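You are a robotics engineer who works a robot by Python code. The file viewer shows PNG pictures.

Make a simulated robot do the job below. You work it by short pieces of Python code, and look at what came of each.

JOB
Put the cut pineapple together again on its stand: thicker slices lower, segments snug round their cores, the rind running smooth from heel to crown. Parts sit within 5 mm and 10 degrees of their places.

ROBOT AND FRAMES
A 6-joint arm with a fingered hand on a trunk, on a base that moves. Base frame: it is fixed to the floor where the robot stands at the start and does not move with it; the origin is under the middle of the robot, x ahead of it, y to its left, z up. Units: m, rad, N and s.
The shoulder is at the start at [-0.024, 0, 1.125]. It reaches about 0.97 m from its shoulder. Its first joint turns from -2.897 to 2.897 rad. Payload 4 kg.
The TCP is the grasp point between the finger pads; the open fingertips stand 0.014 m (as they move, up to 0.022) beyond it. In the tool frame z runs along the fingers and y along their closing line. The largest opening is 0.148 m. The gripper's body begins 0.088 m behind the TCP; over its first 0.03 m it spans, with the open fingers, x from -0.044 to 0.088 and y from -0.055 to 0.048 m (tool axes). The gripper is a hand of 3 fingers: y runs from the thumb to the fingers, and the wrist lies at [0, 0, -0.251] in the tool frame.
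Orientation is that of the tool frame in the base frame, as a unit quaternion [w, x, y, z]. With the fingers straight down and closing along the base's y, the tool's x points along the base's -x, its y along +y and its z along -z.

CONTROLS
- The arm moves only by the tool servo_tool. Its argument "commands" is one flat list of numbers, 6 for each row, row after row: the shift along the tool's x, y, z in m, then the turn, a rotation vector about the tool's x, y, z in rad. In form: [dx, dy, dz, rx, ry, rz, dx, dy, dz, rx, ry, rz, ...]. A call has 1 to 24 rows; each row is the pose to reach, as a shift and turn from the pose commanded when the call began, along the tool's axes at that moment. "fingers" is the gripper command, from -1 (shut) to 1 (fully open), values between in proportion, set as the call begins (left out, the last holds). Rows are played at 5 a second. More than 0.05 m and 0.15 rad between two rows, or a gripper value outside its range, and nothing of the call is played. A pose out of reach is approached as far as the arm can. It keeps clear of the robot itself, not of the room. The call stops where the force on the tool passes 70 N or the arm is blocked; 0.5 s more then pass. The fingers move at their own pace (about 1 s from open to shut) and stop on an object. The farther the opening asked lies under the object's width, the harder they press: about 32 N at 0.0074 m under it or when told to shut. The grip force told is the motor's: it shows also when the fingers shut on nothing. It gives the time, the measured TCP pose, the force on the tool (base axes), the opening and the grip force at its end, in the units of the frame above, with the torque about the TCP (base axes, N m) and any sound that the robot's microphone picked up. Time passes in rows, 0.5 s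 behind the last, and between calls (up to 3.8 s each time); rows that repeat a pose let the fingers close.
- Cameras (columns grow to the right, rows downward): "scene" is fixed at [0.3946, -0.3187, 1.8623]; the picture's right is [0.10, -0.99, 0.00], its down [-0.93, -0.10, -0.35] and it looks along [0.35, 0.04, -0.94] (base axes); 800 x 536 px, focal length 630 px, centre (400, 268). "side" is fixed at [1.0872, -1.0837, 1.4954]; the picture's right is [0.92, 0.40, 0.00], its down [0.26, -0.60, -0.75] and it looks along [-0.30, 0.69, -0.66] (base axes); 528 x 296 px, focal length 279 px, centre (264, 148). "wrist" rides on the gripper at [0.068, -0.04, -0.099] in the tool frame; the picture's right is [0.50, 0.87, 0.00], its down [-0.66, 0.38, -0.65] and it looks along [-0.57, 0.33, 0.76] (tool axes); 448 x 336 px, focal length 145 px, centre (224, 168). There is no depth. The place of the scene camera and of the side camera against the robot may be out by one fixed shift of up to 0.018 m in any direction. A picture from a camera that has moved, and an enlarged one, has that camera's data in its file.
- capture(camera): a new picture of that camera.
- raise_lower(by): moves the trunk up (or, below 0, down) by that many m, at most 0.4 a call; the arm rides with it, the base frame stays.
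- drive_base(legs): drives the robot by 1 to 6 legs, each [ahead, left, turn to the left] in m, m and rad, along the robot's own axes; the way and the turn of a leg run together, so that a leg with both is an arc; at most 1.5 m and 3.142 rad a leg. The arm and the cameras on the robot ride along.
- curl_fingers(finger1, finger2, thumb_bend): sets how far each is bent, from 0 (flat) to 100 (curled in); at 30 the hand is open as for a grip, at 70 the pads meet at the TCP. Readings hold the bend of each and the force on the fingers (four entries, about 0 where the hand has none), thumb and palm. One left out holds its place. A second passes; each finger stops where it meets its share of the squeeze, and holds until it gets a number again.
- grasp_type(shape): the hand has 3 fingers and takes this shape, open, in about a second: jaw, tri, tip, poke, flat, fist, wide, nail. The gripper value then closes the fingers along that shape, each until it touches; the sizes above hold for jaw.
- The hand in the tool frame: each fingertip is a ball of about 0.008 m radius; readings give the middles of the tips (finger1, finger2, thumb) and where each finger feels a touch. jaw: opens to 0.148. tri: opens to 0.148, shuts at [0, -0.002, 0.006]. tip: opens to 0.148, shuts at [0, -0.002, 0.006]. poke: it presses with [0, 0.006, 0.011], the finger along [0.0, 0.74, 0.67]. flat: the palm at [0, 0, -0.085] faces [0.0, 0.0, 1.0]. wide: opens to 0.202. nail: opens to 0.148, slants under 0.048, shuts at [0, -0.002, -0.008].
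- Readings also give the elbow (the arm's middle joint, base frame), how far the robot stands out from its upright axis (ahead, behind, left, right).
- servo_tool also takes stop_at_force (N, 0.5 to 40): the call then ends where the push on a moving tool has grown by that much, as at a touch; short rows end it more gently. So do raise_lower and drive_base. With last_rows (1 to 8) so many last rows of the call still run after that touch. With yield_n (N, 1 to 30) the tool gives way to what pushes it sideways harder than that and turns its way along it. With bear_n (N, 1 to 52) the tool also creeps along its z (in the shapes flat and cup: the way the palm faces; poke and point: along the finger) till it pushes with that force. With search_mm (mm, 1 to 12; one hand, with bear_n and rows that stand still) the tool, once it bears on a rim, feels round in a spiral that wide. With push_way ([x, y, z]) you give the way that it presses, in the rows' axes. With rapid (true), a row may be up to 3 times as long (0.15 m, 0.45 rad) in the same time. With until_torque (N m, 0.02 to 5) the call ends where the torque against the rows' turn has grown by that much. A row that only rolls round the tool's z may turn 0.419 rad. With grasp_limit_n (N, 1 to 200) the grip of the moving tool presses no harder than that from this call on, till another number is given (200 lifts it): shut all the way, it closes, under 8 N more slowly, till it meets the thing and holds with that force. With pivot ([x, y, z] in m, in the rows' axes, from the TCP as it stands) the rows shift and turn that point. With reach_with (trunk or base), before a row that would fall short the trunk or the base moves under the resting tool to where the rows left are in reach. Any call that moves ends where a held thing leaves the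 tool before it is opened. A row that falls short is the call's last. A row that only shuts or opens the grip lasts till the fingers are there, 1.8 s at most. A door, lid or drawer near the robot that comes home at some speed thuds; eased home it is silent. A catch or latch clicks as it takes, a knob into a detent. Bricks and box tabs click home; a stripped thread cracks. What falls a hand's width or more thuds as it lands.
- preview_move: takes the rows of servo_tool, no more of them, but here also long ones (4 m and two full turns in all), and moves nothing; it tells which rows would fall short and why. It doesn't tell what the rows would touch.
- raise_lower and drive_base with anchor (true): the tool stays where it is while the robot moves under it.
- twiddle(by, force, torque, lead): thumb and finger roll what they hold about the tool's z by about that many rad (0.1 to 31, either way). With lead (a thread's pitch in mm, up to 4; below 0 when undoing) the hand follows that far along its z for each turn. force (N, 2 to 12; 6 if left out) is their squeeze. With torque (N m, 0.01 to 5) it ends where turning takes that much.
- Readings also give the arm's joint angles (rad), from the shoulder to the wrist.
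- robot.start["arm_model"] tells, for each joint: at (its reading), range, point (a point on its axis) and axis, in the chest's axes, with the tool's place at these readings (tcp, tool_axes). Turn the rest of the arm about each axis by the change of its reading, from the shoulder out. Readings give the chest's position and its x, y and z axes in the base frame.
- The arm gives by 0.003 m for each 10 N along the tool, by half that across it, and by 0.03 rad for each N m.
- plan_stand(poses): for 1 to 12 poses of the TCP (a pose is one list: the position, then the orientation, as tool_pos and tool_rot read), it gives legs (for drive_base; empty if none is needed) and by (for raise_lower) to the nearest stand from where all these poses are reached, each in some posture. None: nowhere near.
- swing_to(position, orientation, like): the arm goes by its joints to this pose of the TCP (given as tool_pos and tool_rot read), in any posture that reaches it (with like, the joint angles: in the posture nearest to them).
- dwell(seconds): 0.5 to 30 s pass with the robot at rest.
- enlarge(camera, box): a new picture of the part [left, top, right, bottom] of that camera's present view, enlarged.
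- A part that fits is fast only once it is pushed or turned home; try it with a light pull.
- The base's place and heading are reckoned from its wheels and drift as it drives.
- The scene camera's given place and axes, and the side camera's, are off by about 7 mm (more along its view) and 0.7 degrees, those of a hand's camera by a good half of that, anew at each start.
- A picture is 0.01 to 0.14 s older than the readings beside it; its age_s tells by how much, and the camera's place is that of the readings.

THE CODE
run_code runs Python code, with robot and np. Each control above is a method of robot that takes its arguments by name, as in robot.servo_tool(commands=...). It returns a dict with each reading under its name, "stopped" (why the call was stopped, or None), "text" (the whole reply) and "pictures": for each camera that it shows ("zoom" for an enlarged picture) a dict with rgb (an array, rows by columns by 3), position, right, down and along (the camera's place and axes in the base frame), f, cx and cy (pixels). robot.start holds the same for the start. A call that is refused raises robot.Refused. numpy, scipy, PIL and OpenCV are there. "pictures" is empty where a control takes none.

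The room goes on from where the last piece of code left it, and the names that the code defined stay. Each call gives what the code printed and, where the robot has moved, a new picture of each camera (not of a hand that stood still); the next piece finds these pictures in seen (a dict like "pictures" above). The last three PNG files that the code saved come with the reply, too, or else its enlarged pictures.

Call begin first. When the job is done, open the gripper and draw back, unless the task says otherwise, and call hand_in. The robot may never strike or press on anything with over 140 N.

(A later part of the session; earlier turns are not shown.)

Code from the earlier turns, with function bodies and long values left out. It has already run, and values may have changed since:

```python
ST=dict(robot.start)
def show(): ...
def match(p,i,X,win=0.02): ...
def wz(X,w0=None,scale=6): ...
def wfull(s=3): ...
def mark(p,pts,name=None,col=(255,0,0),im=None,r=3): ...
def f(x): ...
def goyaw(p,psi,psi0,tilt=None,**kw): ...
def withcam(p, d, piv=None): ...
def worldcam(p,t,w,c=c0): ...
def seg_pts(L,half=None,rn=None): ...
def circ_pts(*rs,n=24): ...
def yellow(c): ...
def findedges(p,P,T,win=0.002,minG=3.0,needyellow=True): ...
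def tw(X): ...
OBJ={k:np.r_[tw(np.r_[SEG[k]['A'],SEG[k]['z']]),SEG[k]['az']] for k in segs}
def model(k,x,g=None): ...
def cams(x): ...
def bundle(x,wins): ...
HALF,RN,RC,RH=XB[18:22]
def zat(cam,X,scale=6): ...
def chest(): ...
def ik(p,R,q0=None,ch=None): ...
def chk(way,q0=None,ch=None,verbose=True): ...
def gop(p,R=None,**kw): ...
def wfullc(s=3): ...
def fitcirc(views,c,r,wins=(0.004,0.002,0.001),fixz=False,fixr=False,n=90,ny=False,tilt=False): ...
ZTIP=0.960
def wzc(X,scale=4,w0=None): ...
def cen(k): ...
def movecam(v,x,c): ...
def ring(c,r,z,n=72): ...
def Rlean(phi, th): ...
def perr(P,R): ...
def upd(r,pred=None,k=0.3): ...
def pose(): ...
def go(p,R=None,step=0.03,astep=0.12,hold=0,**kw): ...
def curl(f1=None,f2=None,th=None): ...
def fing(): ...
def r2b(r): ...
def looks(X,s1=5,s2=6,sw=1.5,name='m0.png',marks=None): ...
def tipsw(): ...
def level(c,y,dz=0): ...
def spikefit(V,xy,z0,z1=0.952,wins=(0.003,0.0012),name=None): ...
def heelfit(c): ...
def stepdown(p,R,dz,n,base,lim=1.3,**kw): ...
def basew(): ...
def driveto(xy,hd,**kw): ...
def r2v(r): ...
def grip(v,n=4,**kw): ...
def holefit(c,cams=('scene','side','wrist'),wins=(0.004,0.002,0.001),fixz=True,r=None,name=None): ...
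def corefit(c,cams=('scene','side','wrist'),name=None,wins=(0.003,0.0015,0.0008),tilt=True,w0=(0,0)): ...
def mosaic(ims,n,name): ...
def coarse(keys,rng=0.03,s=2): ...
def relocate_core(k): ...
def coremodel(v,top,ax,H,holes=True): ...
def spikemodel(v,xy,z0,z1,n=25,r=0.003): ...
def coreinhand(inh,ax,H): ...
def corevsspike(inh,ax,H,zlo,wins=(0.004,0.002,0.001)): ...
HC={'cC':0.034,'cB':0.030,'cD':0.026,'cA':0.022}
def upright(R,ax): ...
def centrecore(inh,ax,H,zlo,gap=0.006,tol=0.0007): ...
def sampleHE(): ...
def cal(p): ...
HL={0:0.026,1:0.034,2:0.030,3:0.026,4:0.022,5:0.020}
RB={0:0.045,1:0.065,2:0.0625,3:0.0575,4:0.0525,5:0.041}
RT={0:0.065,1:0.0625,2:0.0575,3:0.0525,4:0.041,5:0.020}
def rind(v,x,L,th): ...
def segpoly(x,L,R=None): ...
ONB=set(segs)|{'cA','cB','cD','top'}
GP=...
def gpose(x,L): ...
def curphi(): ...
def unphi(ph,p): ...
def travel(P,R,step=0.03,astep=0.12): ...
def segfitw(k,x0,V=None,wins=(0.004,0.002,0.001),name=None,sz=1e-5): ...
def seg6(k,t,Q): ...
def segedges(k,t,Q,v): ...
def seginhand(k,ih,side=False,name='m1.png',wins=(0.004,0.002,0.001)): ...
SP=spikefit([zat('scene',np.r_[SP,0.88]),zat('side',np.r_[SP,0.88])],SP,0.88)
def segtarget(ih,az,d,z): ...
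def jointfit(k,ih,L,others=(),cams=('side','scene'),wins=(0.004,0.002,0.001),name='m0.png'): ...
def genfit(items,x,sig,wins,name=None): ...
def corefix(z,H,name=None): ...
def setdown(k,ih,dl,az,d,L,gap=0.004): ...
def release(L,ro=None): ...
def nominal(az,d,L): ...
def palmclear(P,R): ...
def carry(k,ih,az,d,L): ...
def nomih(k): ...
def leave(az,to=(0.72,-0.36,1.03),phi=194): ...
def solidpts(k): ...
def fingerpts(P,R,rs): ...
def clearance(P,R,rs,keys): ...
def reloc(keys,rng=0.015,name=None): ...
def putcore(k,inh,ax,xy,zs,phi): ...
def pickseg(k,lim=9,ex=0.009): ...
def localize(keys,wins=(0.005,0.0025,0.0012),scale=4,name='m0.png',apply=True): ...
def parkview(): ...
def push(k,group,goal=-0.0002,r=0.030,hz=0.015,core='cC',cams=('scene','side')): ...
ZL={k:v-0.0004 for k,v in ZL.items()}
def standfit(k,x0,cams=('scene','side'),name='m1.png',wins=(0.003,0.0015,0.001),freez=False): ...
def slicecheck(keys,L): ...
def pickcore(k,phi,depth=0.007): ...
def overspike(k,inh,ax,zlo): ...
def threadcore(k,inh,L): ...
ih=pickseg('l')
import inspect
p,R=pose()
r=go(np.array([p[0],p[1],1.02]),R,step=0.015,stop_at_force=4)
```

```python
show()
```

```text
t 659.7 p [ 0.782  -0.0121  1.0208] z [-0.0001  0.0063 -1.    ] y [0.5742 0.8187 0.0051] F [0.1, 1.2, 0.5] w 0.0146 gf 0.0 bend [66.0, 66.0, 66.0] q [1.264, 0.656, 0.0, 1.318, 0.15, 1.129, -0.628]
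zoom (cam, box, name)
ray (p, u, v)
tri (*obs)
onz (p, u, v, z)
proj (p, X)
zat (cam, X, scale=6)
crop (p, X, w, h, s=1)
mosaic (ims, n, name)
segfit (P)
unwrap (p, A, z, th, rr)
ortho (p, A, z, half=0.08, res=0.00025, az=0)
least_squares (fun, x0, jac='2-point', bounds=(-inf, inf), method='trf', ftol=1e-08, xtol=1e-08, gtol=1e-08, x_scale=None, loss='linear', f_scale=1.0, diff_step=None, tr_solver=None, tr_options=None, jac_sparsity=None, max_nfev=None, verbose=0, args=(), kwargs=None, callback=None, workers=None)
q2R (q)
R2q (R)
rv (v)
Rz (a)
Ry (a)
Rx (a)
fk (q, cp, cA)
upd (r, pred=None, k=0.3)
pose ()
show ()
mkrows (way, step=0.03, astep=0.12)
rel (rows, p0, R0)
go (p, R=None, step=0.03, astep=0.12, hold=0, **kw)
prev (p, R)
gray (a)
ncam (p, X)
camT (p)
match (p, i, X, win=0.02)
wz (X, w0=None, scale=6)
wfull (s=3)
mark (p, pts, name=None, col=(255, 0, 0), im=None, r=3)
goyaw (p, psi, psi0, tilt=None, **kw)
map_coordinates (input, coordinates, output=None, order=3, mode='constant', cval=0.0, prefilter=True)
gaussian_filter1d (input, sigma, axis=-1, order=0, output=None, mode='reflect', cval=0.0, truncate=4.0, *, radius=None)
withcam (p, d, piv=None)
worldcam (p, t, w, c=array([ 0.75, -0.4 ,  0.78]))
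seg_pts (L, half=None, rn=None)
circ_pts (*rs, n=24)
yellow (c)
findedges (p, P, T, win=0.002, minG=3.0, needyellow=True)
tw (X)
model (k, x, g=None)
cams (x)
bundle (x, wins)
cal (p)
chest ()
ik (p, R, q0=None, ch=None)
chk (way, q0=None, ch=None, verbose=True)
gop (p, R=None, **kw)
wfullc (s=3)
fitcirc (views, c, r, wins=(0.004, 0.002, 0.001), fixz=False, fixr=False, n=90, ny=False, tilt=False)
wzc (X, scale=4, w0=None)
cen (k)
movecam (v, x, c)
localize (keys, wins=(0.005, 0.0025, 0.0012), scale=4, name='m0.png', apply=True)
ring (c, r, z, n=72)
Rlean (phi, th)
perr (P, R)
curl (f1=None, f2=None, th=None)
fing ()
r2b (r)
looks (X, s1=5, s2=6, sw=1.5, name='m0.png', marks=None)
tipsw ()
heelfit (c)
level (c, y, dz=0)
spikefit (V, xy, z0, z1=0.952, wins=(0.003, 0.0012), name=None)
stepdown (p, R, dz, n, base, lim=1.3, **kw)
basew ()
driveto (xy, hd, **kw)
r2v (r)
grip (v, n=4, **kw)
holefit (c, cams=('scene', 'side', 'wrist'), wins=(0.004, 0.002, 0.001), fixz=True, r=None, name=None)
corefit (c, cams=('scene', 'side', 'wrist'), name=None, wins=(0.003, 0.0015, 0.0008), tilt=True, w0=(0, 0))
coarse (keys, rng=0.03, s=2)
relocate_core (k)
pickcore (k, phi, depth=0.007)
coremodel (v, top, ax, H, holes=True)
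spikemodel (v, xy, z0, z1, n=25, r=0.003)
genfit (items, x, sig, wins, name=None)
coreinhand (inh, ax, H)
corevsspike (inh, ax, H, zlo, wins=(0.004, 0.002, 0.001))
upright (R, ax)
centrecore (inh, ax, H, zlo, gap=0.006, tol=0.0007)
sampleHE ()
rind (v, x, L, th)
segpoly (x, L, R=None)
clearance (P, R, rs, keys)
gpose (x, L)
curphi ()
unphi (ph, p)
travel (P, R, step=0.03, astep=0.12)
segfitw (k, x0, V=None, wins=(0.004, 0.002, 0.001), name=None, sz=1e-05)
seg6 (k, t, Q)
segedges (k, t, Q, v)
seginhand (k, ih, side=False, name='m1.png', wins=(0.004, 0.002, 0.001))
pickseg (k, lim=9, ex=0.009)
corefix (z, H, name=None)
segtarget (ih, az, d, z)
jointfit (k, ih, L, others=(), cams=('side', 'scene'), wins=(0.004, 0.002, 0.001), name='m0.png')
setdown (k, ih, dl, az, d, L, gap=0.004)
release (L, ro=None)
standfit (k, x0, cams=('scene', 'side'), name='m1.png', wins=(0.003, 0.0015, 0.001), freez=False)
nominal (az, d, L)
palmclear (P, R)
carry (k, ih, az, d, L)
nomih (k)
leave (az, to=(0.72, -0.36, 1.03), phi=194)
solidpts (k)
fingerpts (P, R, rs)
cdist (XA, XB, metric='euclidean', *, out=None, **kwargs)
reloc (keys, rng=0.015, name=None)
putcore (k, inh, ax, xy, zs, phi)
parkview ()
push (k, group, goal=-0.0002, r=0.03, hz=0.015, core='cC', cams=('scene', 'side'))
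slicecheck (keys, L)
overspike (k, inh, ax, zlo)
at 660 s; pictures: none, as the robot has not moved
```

```python
parkview()
s=spikefit([zat('scene',np.r_[SP,0.90]),zat('side',np.r_[SP,0.90])],SP,0.88,name='m2.png');print((s-SP)*1000)
CORE=corefix(ZL[2],0.030,'m1.png')
slicecheck('bjg',1)
print(ONB,GP,RT,RB,HL,HC,RC,RN,HALF)
```

```text
spike [0.7965 0.0271 0.003 ] [50, 50] med 0.25
[ 0.434  -1.5891]
core off [ 0.9 -1.9] n [79, 76] med 0.39 inl 0.83
b az 97.1 out -0.9 lat -0.8 dz 0.0 n [20, 22] med 0.44 inl 0.90
j az 338.3 out -0.9 lat -0.7 dz 0.0 n [18, 24] med 0.28 inl 0.93
g az 216.3 out -0.4 lat 0.0 dz -0.0 n [24, 22] med 0.31 inl 1.00
{'l', 'cA', 'top', 'c', 'h', 'e', 'k', 'f', 'cD', 'a', 'd', 'i'} {1: {'a': 0.032, 'lean': 8, 'dep': 0.0125, 'r': 0.039}, 2: {'a': 0.03, 'lean': 6.5, 'dep': 0.011, 'r': 0.037}, 3: {'a': 0.0272, 'lean': 0, 'dep': 0.01, 'r': 0.034}, 4: {'a': 0.0225, 'lean': -14, 'dep': 0.0075, 'r': 0.029}} {0: 0.065, 1: 0.0625, 2: 0.0575, 3: 0.0525, 4: 0.041, 5: 0.02} {0: 0.045, 1: 0.065, 2: 0.0625, 3: 0.0575, 4: 0.0525, 5: 0.041} {0: 0.026, 1: 0.034, 2: 0.03, 3: 0.026, 4: 0.022, 5: 0.02} {'cC': 0.034, 'cB': 0.03, 'cD': 0.026, 'cA': 0.022} 0.012968053862444167 0.013654157301344099 58.485767864425824
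at 662 s; pictures: scene, wrist, side, m2.png, m1.png, m0.png
```

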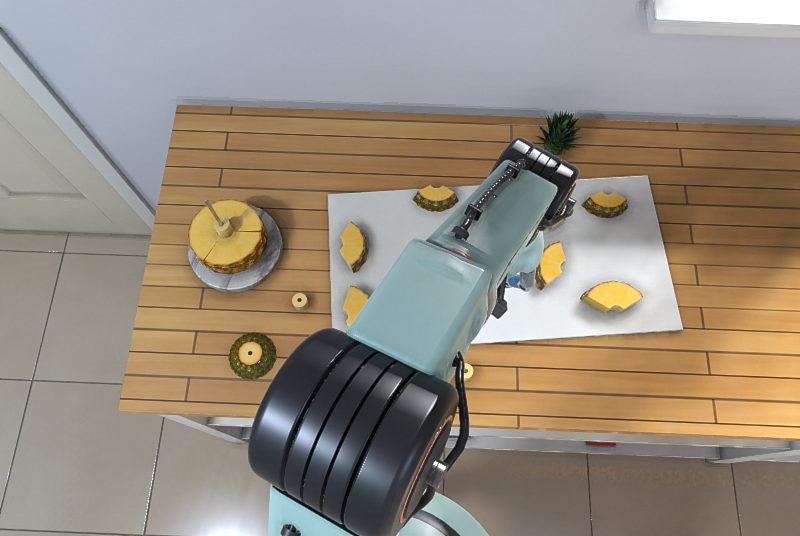

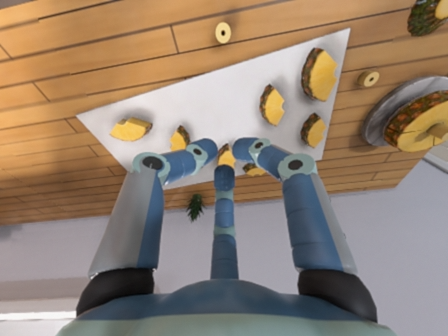

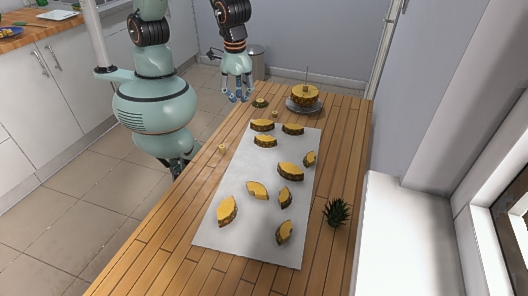

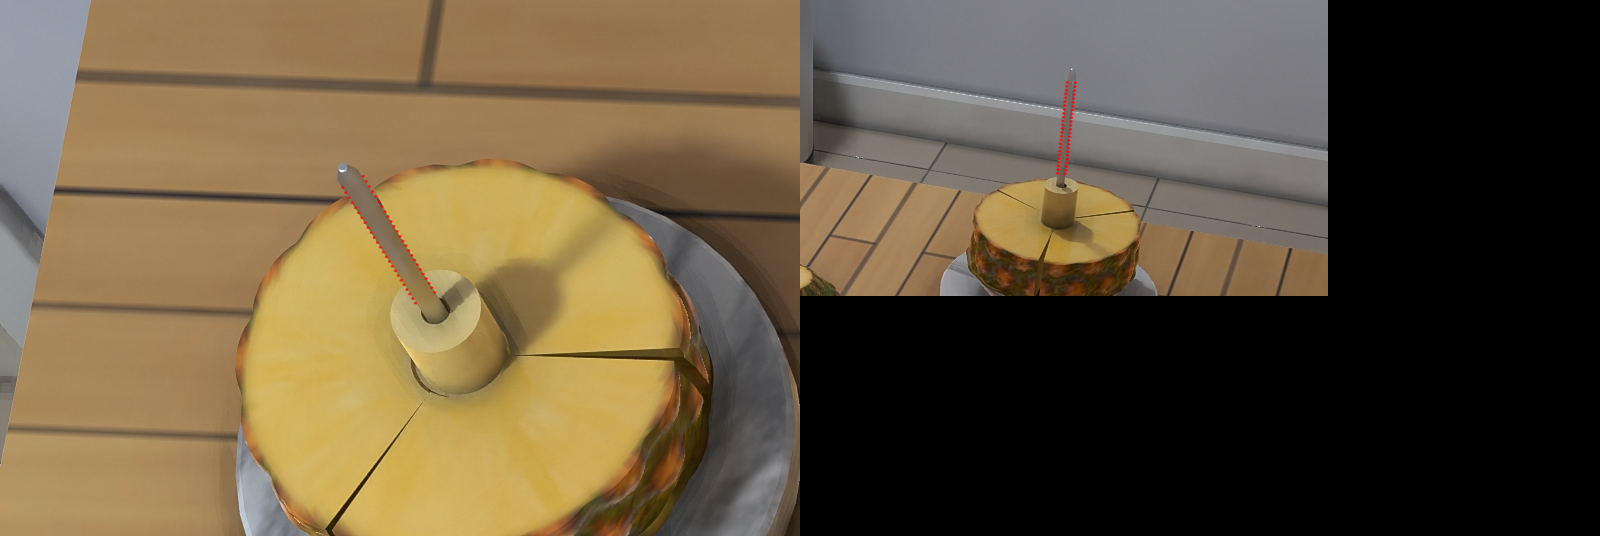

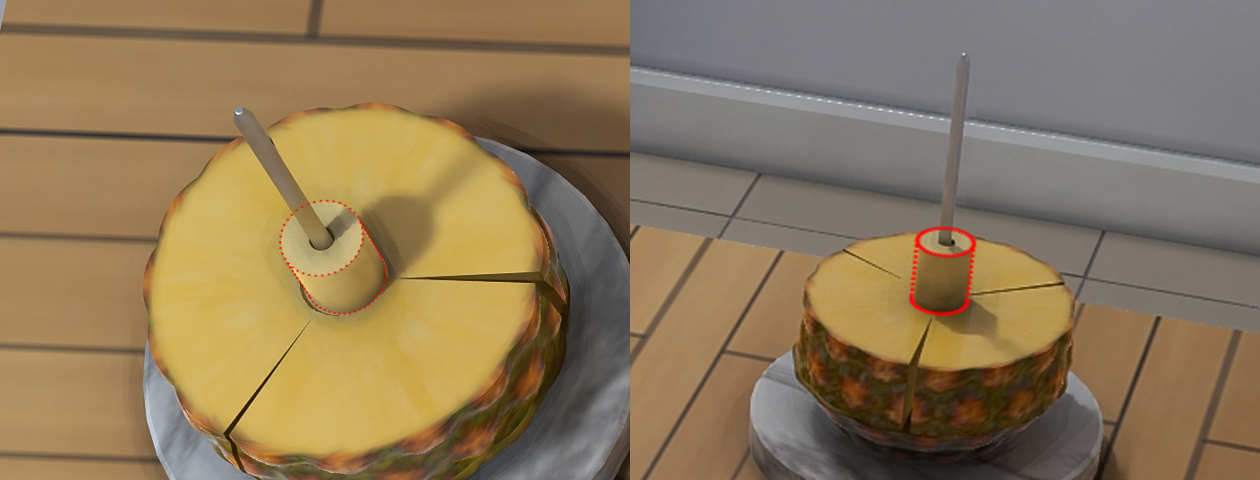

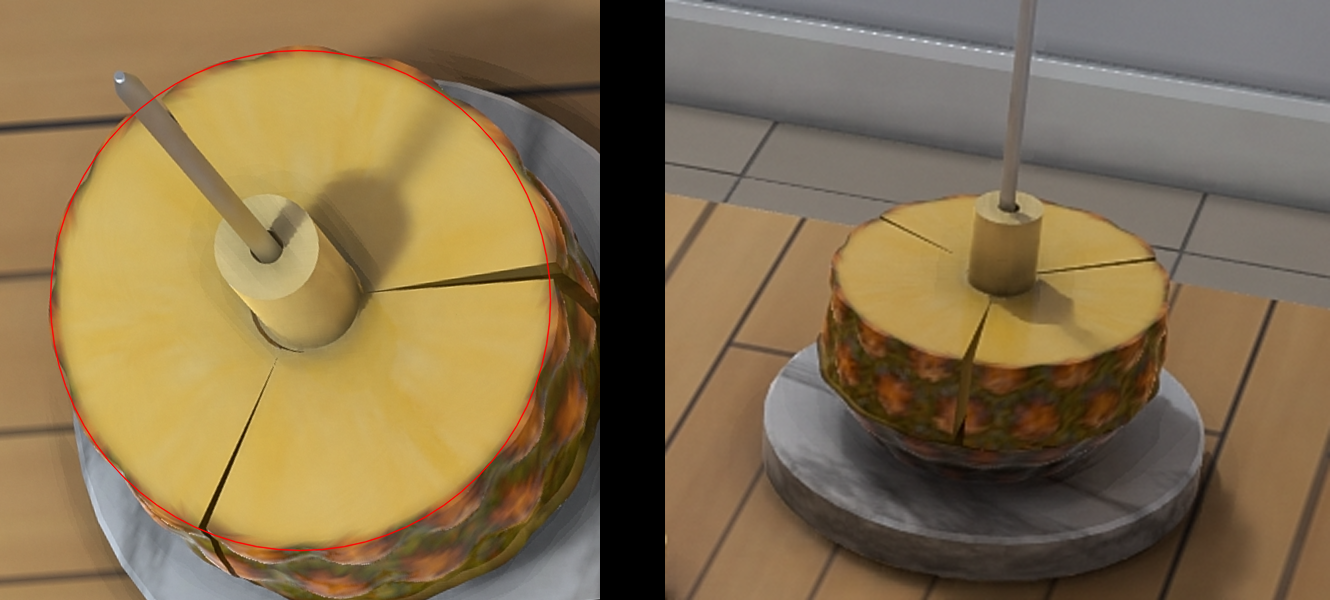

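```python
print(SP)
V=[zat('scene',np.r_[SP,0.90]),zat('side',np.r_[SP,0.90])]
for z0,z1 in((0.878,0.90),(0.90,0.925),(0.925,0.95)):
    s=spikefit(V,SP,z0,z1);print(z0,(s-SP)*1000)
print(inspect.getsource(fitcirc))
V2=[zat('scene',np.r_[SP,0.79],5),zat('side',np.r_[SP,0.79],6)]
try:
    print(fitcirc(V2,np.r_[SP,0.7812],0.08,fixz=True))
except Exception as e:print(e)
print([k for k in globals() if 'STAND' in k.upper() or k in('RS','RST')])
```

```text
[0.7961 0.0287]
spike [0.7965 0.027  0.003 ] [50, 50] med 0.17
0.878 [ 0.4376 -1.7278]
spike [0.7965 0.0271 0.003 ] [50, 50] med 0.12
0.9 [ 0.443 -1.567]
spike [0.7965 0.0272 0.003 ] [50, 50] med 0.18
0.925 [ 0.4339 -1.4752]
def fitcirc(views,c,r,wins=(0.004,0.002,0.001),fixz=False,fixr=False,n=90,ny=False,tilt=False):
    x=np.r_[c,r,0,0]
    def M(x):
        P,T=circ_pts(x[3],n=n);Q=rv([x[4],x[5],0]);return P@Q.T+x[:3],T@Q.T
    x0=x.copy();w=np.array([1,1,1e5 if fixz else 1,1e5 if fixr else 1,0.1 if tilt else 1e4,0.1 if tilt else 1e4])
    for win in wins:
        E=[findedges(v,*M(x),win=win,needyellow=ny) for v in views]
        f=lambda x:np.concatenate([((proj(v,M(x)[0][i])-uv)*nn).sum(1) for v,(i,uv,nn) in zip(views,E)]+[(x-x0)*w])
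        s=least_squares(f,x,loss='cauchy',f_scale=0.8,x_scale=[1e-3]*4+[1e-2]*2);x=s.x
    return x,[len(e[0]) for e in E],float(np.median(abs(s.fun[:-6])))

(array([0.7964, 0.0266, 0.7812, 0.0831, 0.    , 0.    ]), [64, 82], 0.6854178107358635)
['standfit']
at 662 s; pictures: 1201_zoom.png, 1202_zoom.png, 1203_zoom.png
```

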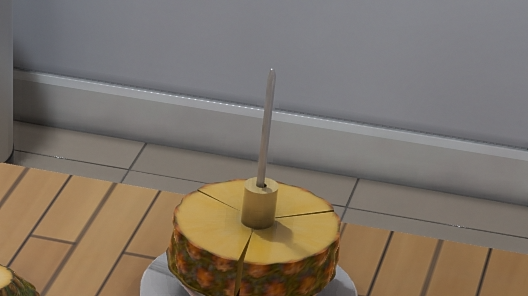

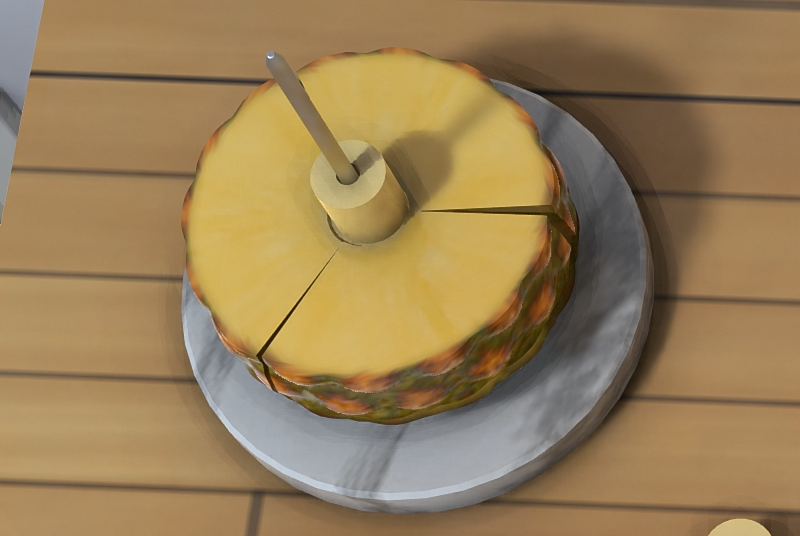

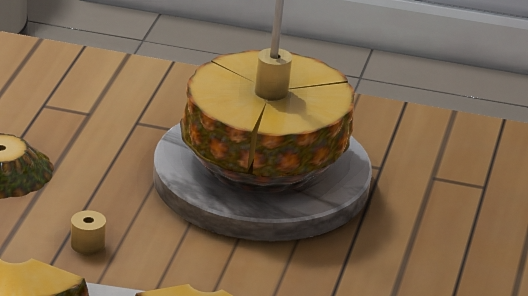

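```python
SP=np.array([0.7965,0.0271])
CORE=corefix(ZL[2],0.030);OBJ['cB'][:3]=CORE
P,R=gpose(OBJ['l'],2);print(P,clearance(P,R,[GP[2]['r']+0.009]*3,[k for k in ONB if k!='l']),clearance(P,R,[GP[2]['r']+0.009]*3,['l']))
ih=pickseg('l')
```

```text
core off [ 0.6 -0.3] n [79, 78] med 0.37 inl 0.87
[ 0.6917 -0.2155  0.7922] [(92.7, 'cA'), (42.3, 'a'), (10.2, 'k')] [(6.0, 'l'), (6.0, 'l'), (6.4, 'l')]
  r [45.7 46.1 45.8] z [6.  5.4 5.4] bend [49.0, 50.0, 50.0] ff [0.0, 0.0, 0.1, 0.0, 0.0, 0.0] gf 0.0 F [-0.1, -0.1, 0.0] T [-0.05, 0.02, -0.01] {}
l [  0.6773  -0.1887   0.7973 -67.6755] moved [-2.8 -1.5 -0.  -0. ] n [36] med 0.06 inl 0.97
l [  0.6777  -0.1889   0.7973 -67.4425] moved [ 0.4 -0.2 -0.   0.2] n [31] med 0.18 inl 1.00
  r [41.3 40.9 39.4] z [6.  5.8 6.3] bend [52.0, 52.0, 52.0] ff [0.0, 0.0, 0.0, 0.0, 0.1, 0.0] gf 0.1 F [0.4, 0.0, -0.1] T [-0.01, 0.02, 0.04] {}
  r [36.6 35.8 36.5] z [6.2 5.  6. ] bend [55.0, 55.0, 55.0] ff [5.2, 5.8, 0.0, 0.0, 6.3, 0.0] gf 8.9 F [-0.3, 0.5, -0.1] T [-0.02, -0.01, -0.02] {'touch': [[0.0276, 0.0131, 0.0056], [-0.029, 0.0131, 0.0052], [-0.001, -0.03, 0.0072]]}
  r [36.1 35.3 35.1] z [4.6 5.2 4.9] bend [56.0, 55.0, 54.0] ff [5.6, 5.3, 0.0, 0.0, 6.9, 0.1] gf 9.6 F [-0.4, 0.6, -1.6] T [0.01, -0.01, -0.01] {'touch': [[0.028, 0.0126, 0.0049], [-0.0278, 0.0124, 0.0049], [-0.0009, -0.031, 0.0073]]}
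[-0.08, -0.09, -1.01]
inhand shift mm [ 2.2 -0.4 -0.5] rot deg [ 0.  -2.5 -2.1] normal [-0.0445  0.0002  0.999 ] n [55] med 0.31 inl 0.82
at 677 s; pictures: scene, wrist, side, m2.png, m1.png
```

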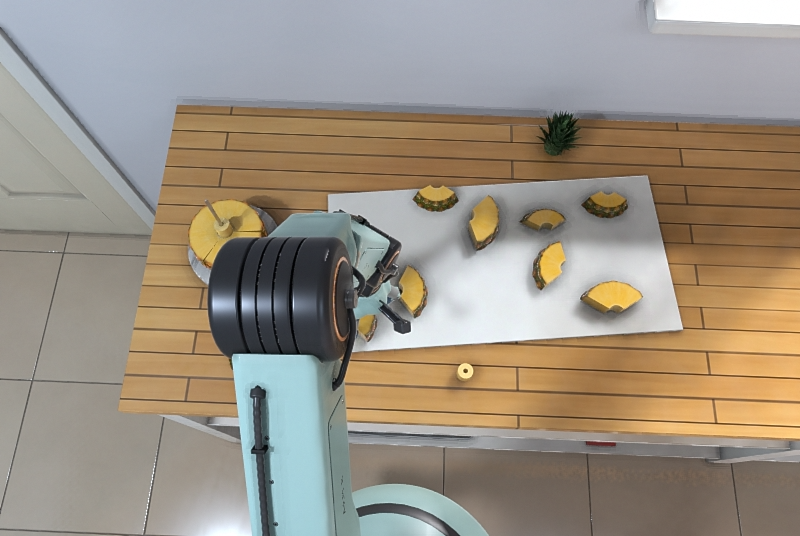

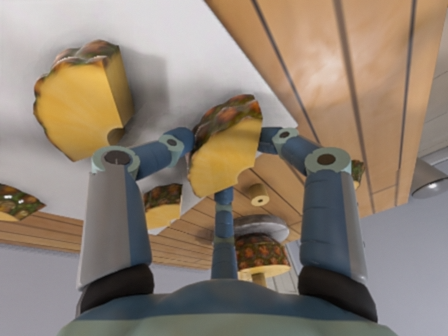

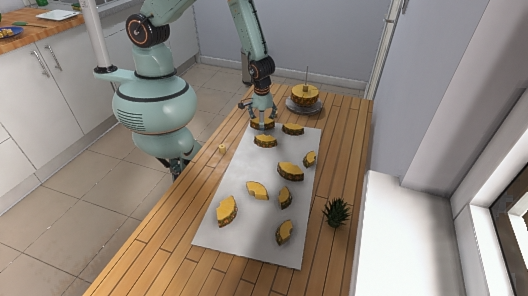

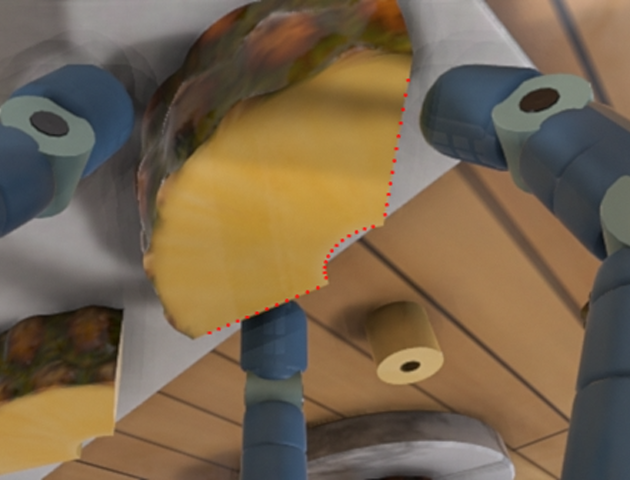

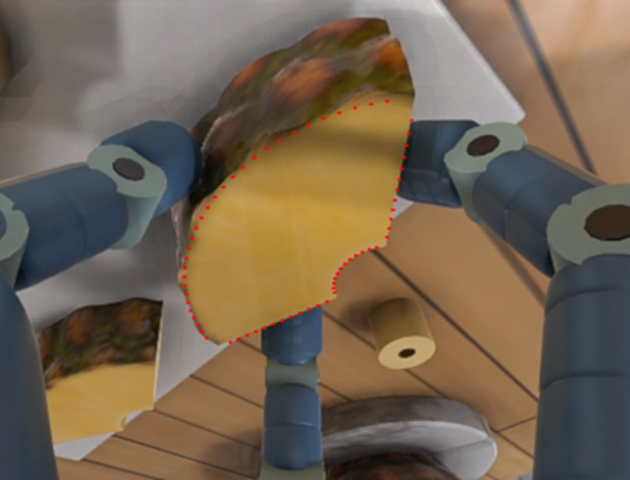

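```python
P,R=segtarget(ih,97,0.017,ZL[2]);print('palm',palmclear(P,R),P)
ih,dl=carry('l',ih,97,0.017,2)
```

```text
palm 0.007858288248581004 [0.7905 0.0749 0.8658]
spike [0.7966 0.0272 0.003 ] [50, 50] med 0.20
  r [34.8 34.7 37.4] z [6.5 4.5 4.5] bend [56.0, 56.0, 54.0] ff [4.0, 5.7, 0.0, 0.0, 8.1, 0.0] gf 9.1 F [-0.2, 0.3, -0.9] T [-0.03, 0.01, -0.05] {'touch': [[0.0277, 0.0095, 0.0048], [-0.0279, 0.0104, 0.0048], [-0.0006, -0.0325, 0.0071]]}
shift [-1.1  2.5 -0.5] [-1.4  0.1 -0.5] delta [ 0.9  1.3  1.2 -0. ] n [54, 71, 60, 40, 24] med 0.35 inl 0.89
  az 96.4 out 28.8 lat 0.5 gap 12.7 normal [0.0002 0.0167 0.9999] hand z [ 0.0141 -0.1032 -0.9946]
palm clearance mm 4.3
at 695 s; pictures: scene, wrist, side, m0.png
```

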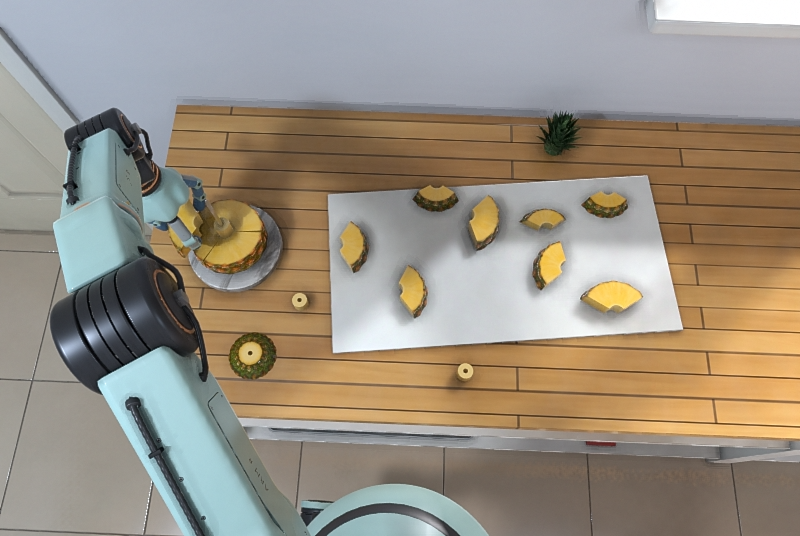

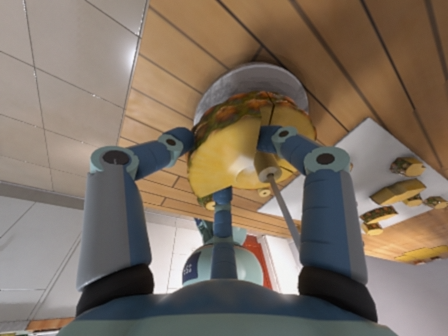

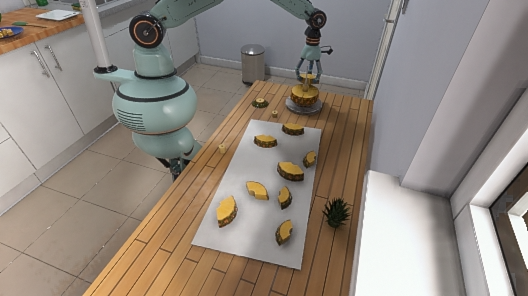

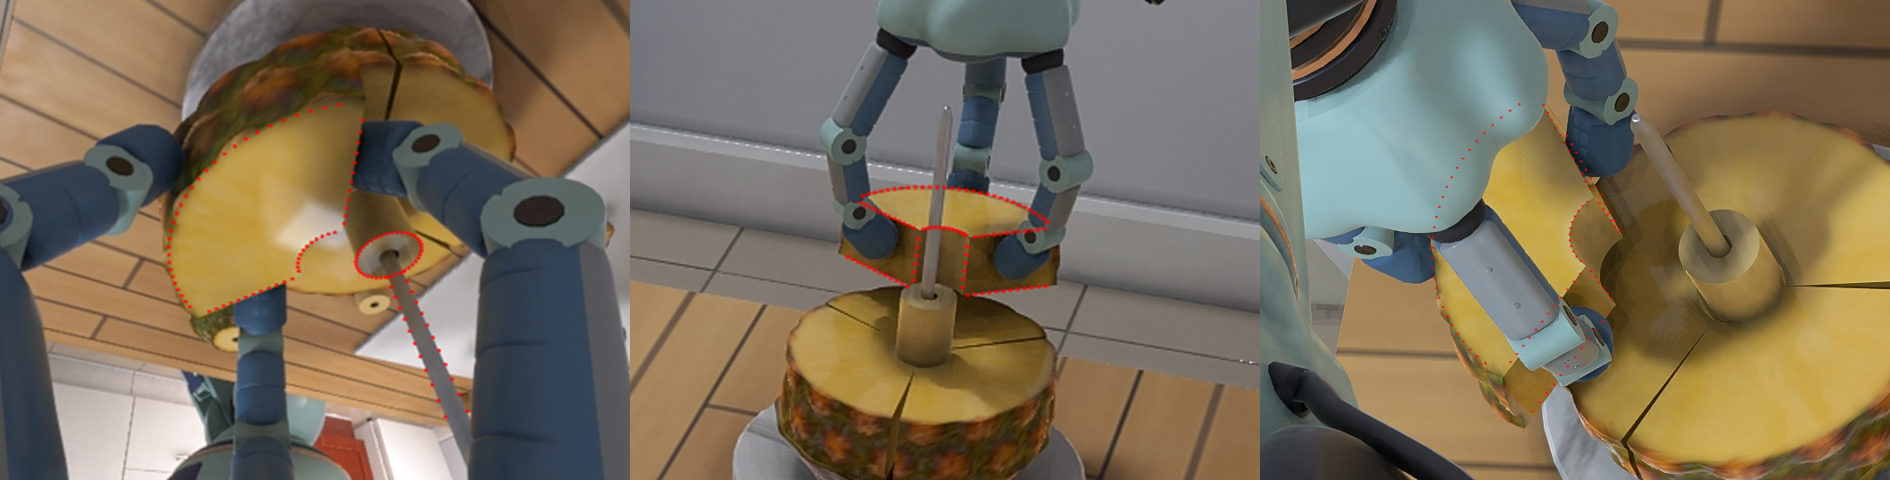

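```python
ih,dl=setdown('l',ih,dl,97,0.017,2)
```

```text
shift [-0.3  0.2  0.1] [-1.1  0.3  0.5] delta [ 0.   0.9  1.2 -0.5] n [53, 57, 59, 38, 24] med 0.34 inl 0.87
  az 97.3 out 17.3 lat 1.3 gap 4.2 normal [0.007  0.0277 0.9996] hand z [ 0.014  -0.0952 -0.9954]
shift [-0.  -0.1 -0.2] [-0.2  0.2 -0.3] delta [ 0.3  0.7  1.  -0.5] n [52, 54, 53, 38, 24] med 0.31 inl 0.90
  az 97.1 out 16.6 lat -0.1 gap 4.0 normal [ 0.0054 -0.0028  1.    ] hand z [ 0.0199 -0.0609 -0.9979]
F0 [ 0.06 -0.03 -1.03] ff [4.3, 5.8, 0.0, 0.1, 8.2, 0.0]
1 [-0.1 -0.3 -0.2]; 2 [0.1 0.1 0.7];
at 702 s; pictures: scene, wrist, side, m0.png
```

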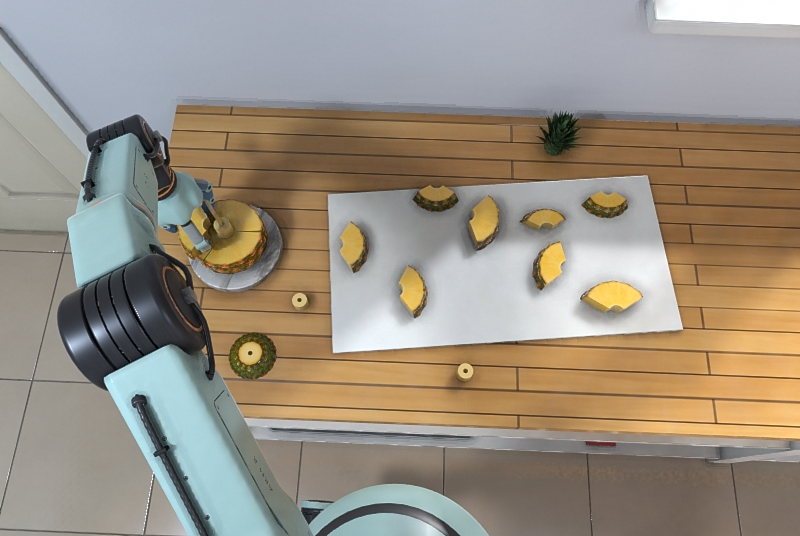

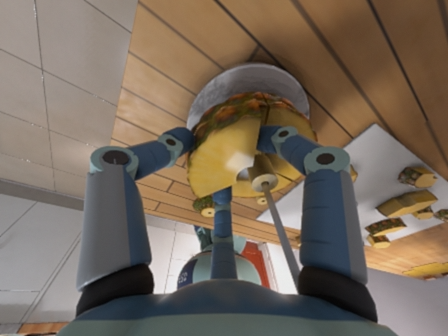

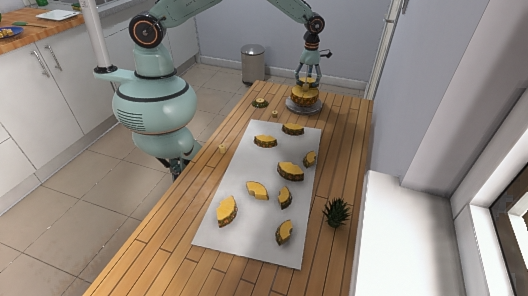

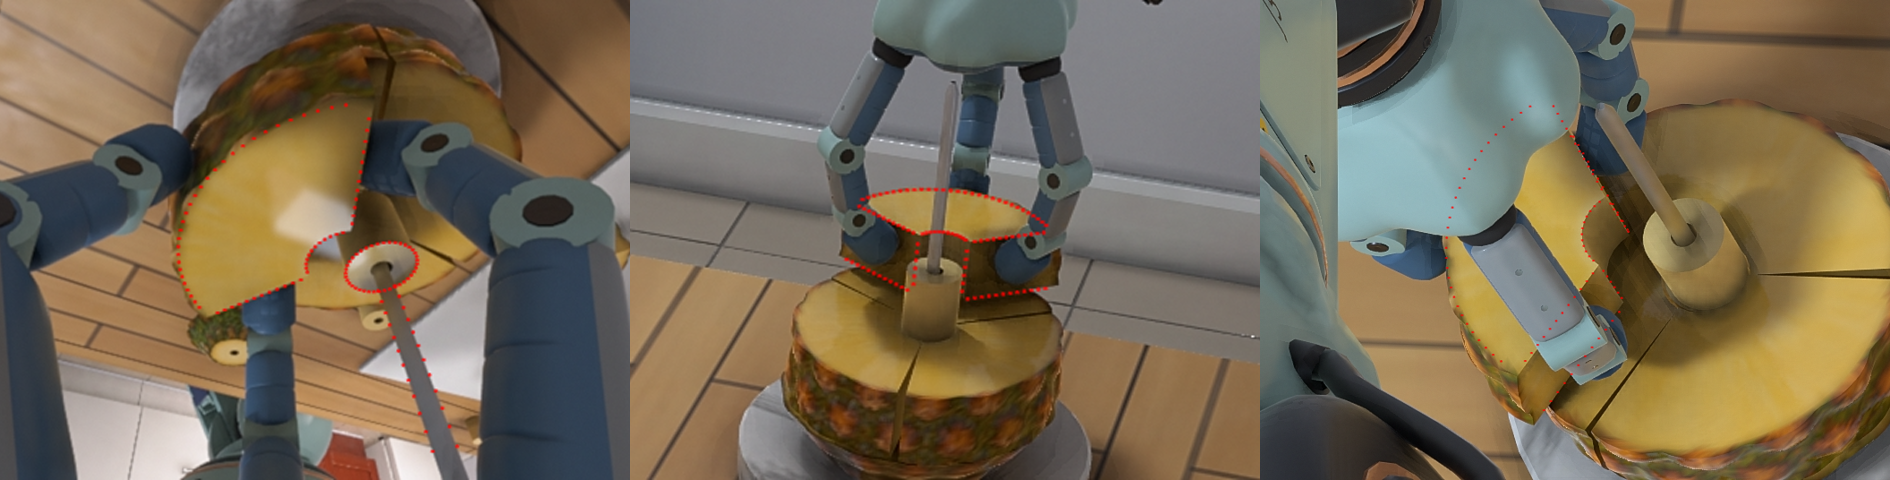

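```python
release(2);leave(97)
x=standfit('l',nominal(97,0.017,2))
P,R=gpose(OBJ['d'],2);print(P,clearance(P,R,[GP[2]['r']+0.009]*3,[k for k in ONB if k!='d']),clearance(P,R,[GP[2]['r']+0.009]*3,['d']))
```

```text
r [40.  41.7 41.6] z [6.1 6.8 5.9] bend [53.0, 52.0, 53.0] ff [0.0, 0.2, 0.0, 0.1, 0.1, 0.1] gf 0.1 F [0.6, 0.3, 0.0] T [0.0, 0.01, -0.01] {}
  r [40.  39.8 41.6] z [6.1 5.7 5.9] bend [53.0, 52.0, 53.0] ff [0.0, 0.0, 0.0, 0.0, 0.0, 0.0] gf 0.1 F [-0.8, -0.8, -0.5] T [-0.01, -0.01, -0.02] {}
l az 97.7 out 16.2 lat -1.3 dz -0.0 n [36, 35] med 0.23 inl 0.94
[ 0.8924 -0.421   0.7923] [(63.2, 'c'), (22.9, 'c'), (19.0, 'e')] [(6.0, 'd'), (6.0, 'd'), (6.4, 'd')]
at 712 s; pictures: scene, wrist, side, m1.png
```

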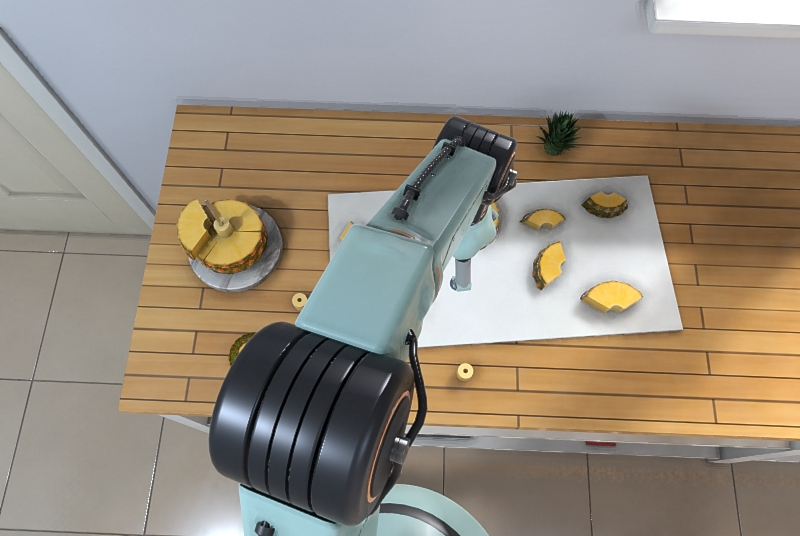

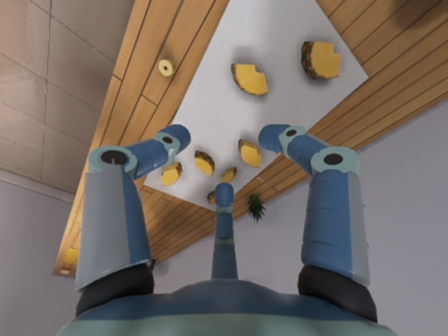

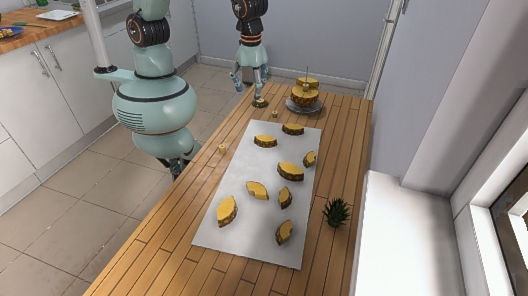

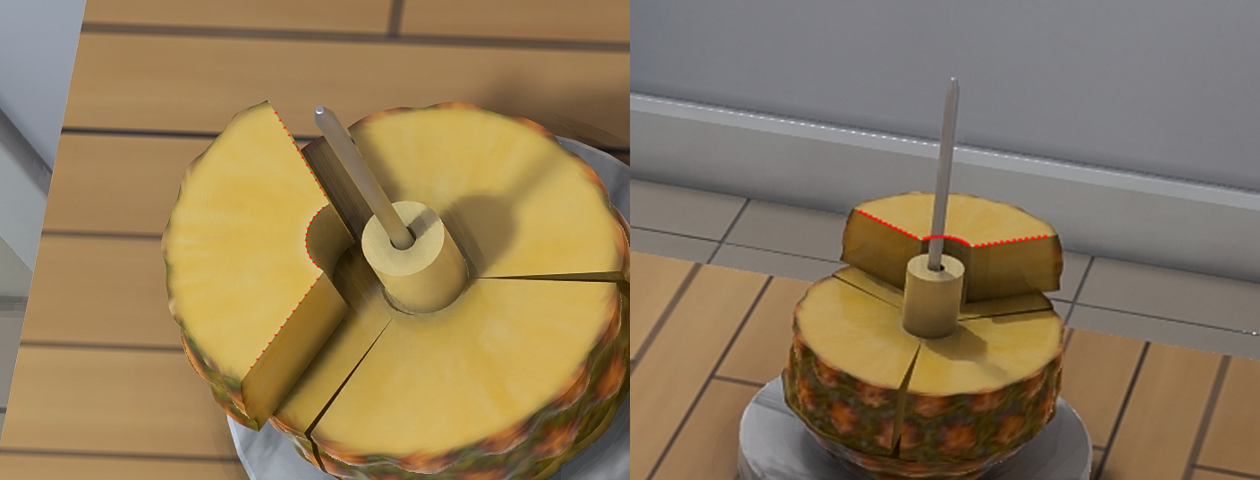

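```python
ih=pickseg('d')
```

```text
r [45.4 46.  45.5] z [6.  6.4 5.5] bend [50.0, 50.0, 49.0] ff [0.0, 0.0, 0.1, 0.0, 0.0, 0.0] gf 0.0 F [0.2, -1.0, 0.0] T [0.02, -0.02, 0.01] {}
d [  0.893   -0.3935   0.7973 -98.7068] moved [-3.9 -2.8 -0.  -0.3] n [36] med 0.10 inl 1.00
d [  0.8941  -0.3933   0.7973 -98.6098] moved [ 1.   0.2 -0.   0.1] n [30] med 0.09 inl 1.00
  r [41.6 40.7 41.3] z [5.9 5.2 5.6] bend [52.0, 52.0, 52.0] ff [0.0, 0.0, 0.0, 0.0, 0.0, 0.0] gf 0.1 F [0.6, 0.4, 0.2] T [0.0, -0.05, 0.01] {}
  r [34.6 35.1 35.9] z [5.4 4.9 4.3] bend [56.0, 56.0, 54.0] ff [6.0, 5.4, 0.0, 0.1, 6.8, 0.1] gf 8.9 F [0.0, 0.8, 0.3] T [-0.02, -0.01, 0.0] {'touch': [[0.0274, 0.0131, 0.0053], [-0.0266, 0.0121, 0.0048], [0.0003, -0.031, 0.0067]]}
  r [34.8 34.9 35.8] z [5.1 4.3 6.4] bend [56.0, 56.0, 54.0] ff [5.8, 5.3, 0.1, 0.0, 7.5, 0.0] gf 8.9 F [-0.7, 0.2, -1.2] T [0.0, -0.01, -0.01] {'touch': [[0.0283, 0.0112, 0.0054], [-0.0284, 0.0121, 0.0051], [0.0, -0.0316, 0.007]]}
[-0.11, -0.23, -1.24]
inhand shift mm [ 0.4 -1.8  0.2] rot deg [-0.1 -0.2 -0.3] normal [-0.0043  0.0014  1.    ] n [48] med 0.34 inl 0.83
at 726 s; pictures: scene, wrist, side, m2.png, m1.png
```

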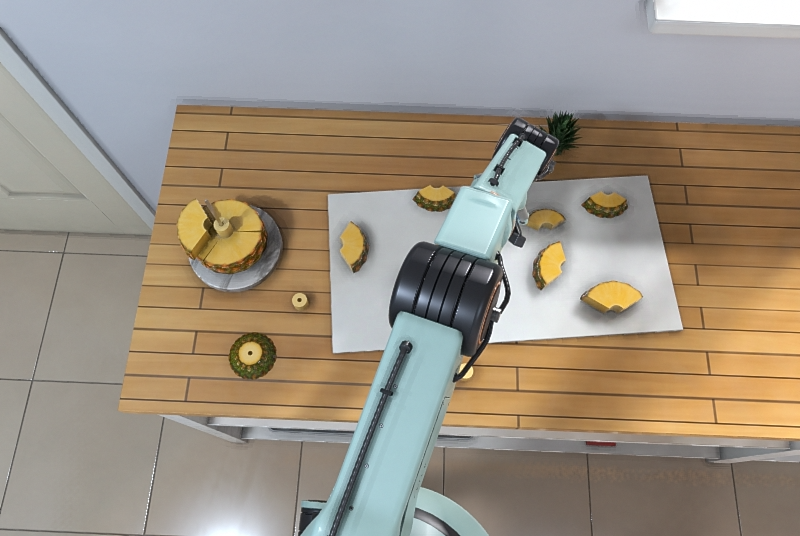

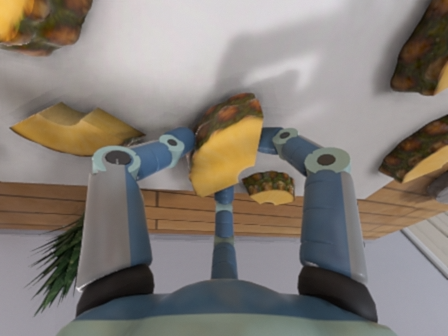

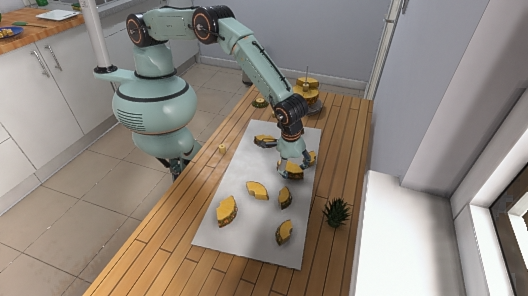

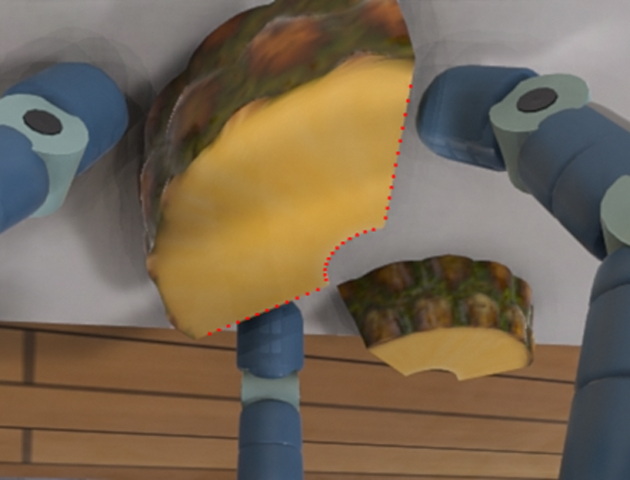

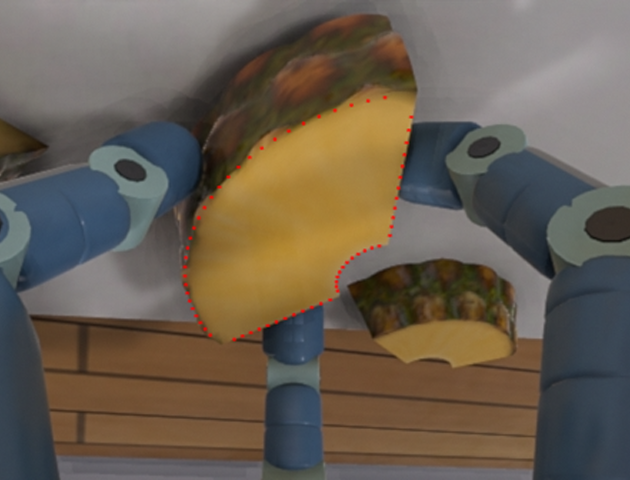

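```python
ih,dl=carry('d',ih,337,0.0175,2)
P,R=segtarget(ih,337,0.0175,ZL[2]);print(clearance(P,R,[GP[2]['r']+0.0035]*3,['l']))
```

```text
spike [0.7976 0.028  0.0031] [50, 20] med 0.47
  r [34.4 35.2 36.7] z [6.6 5.3 6.2] bend [56.0, 56.0, 54.0] ff [5.3, 4.6, 0.1, 0.0, 8.3, 0.0] gf 8.3 F [1.2, -0.4, -1.5] T [0.0, -0.02, -0.05] {'touch': [[0.0275, 0.0111, 0.0046], [-0.0275, 0.011, 0.0053], [0.0001, -0.0318, 0.0073]]}
shift [ 3.  -1.5 -0.1] [ 1.9  2.2 -0.8] delta [-0.3  1.4 -0.6 -1. ] n [57, 55, 33, 39, 24] med 0.45 inl 0.89
  az 335.9 out 29.3 lat 1.6 gap 11.5 normal [ 0.0443 -0.0307  0.9985] hand z [-0.1103  0.0448 -0.9929]
palm clearance mm 1.7
[(57.2, 'l'), (-0.2, 'l'), (79.0, 'l')]
at 741 s; pictures: scene, wrist, side, m0.png
```

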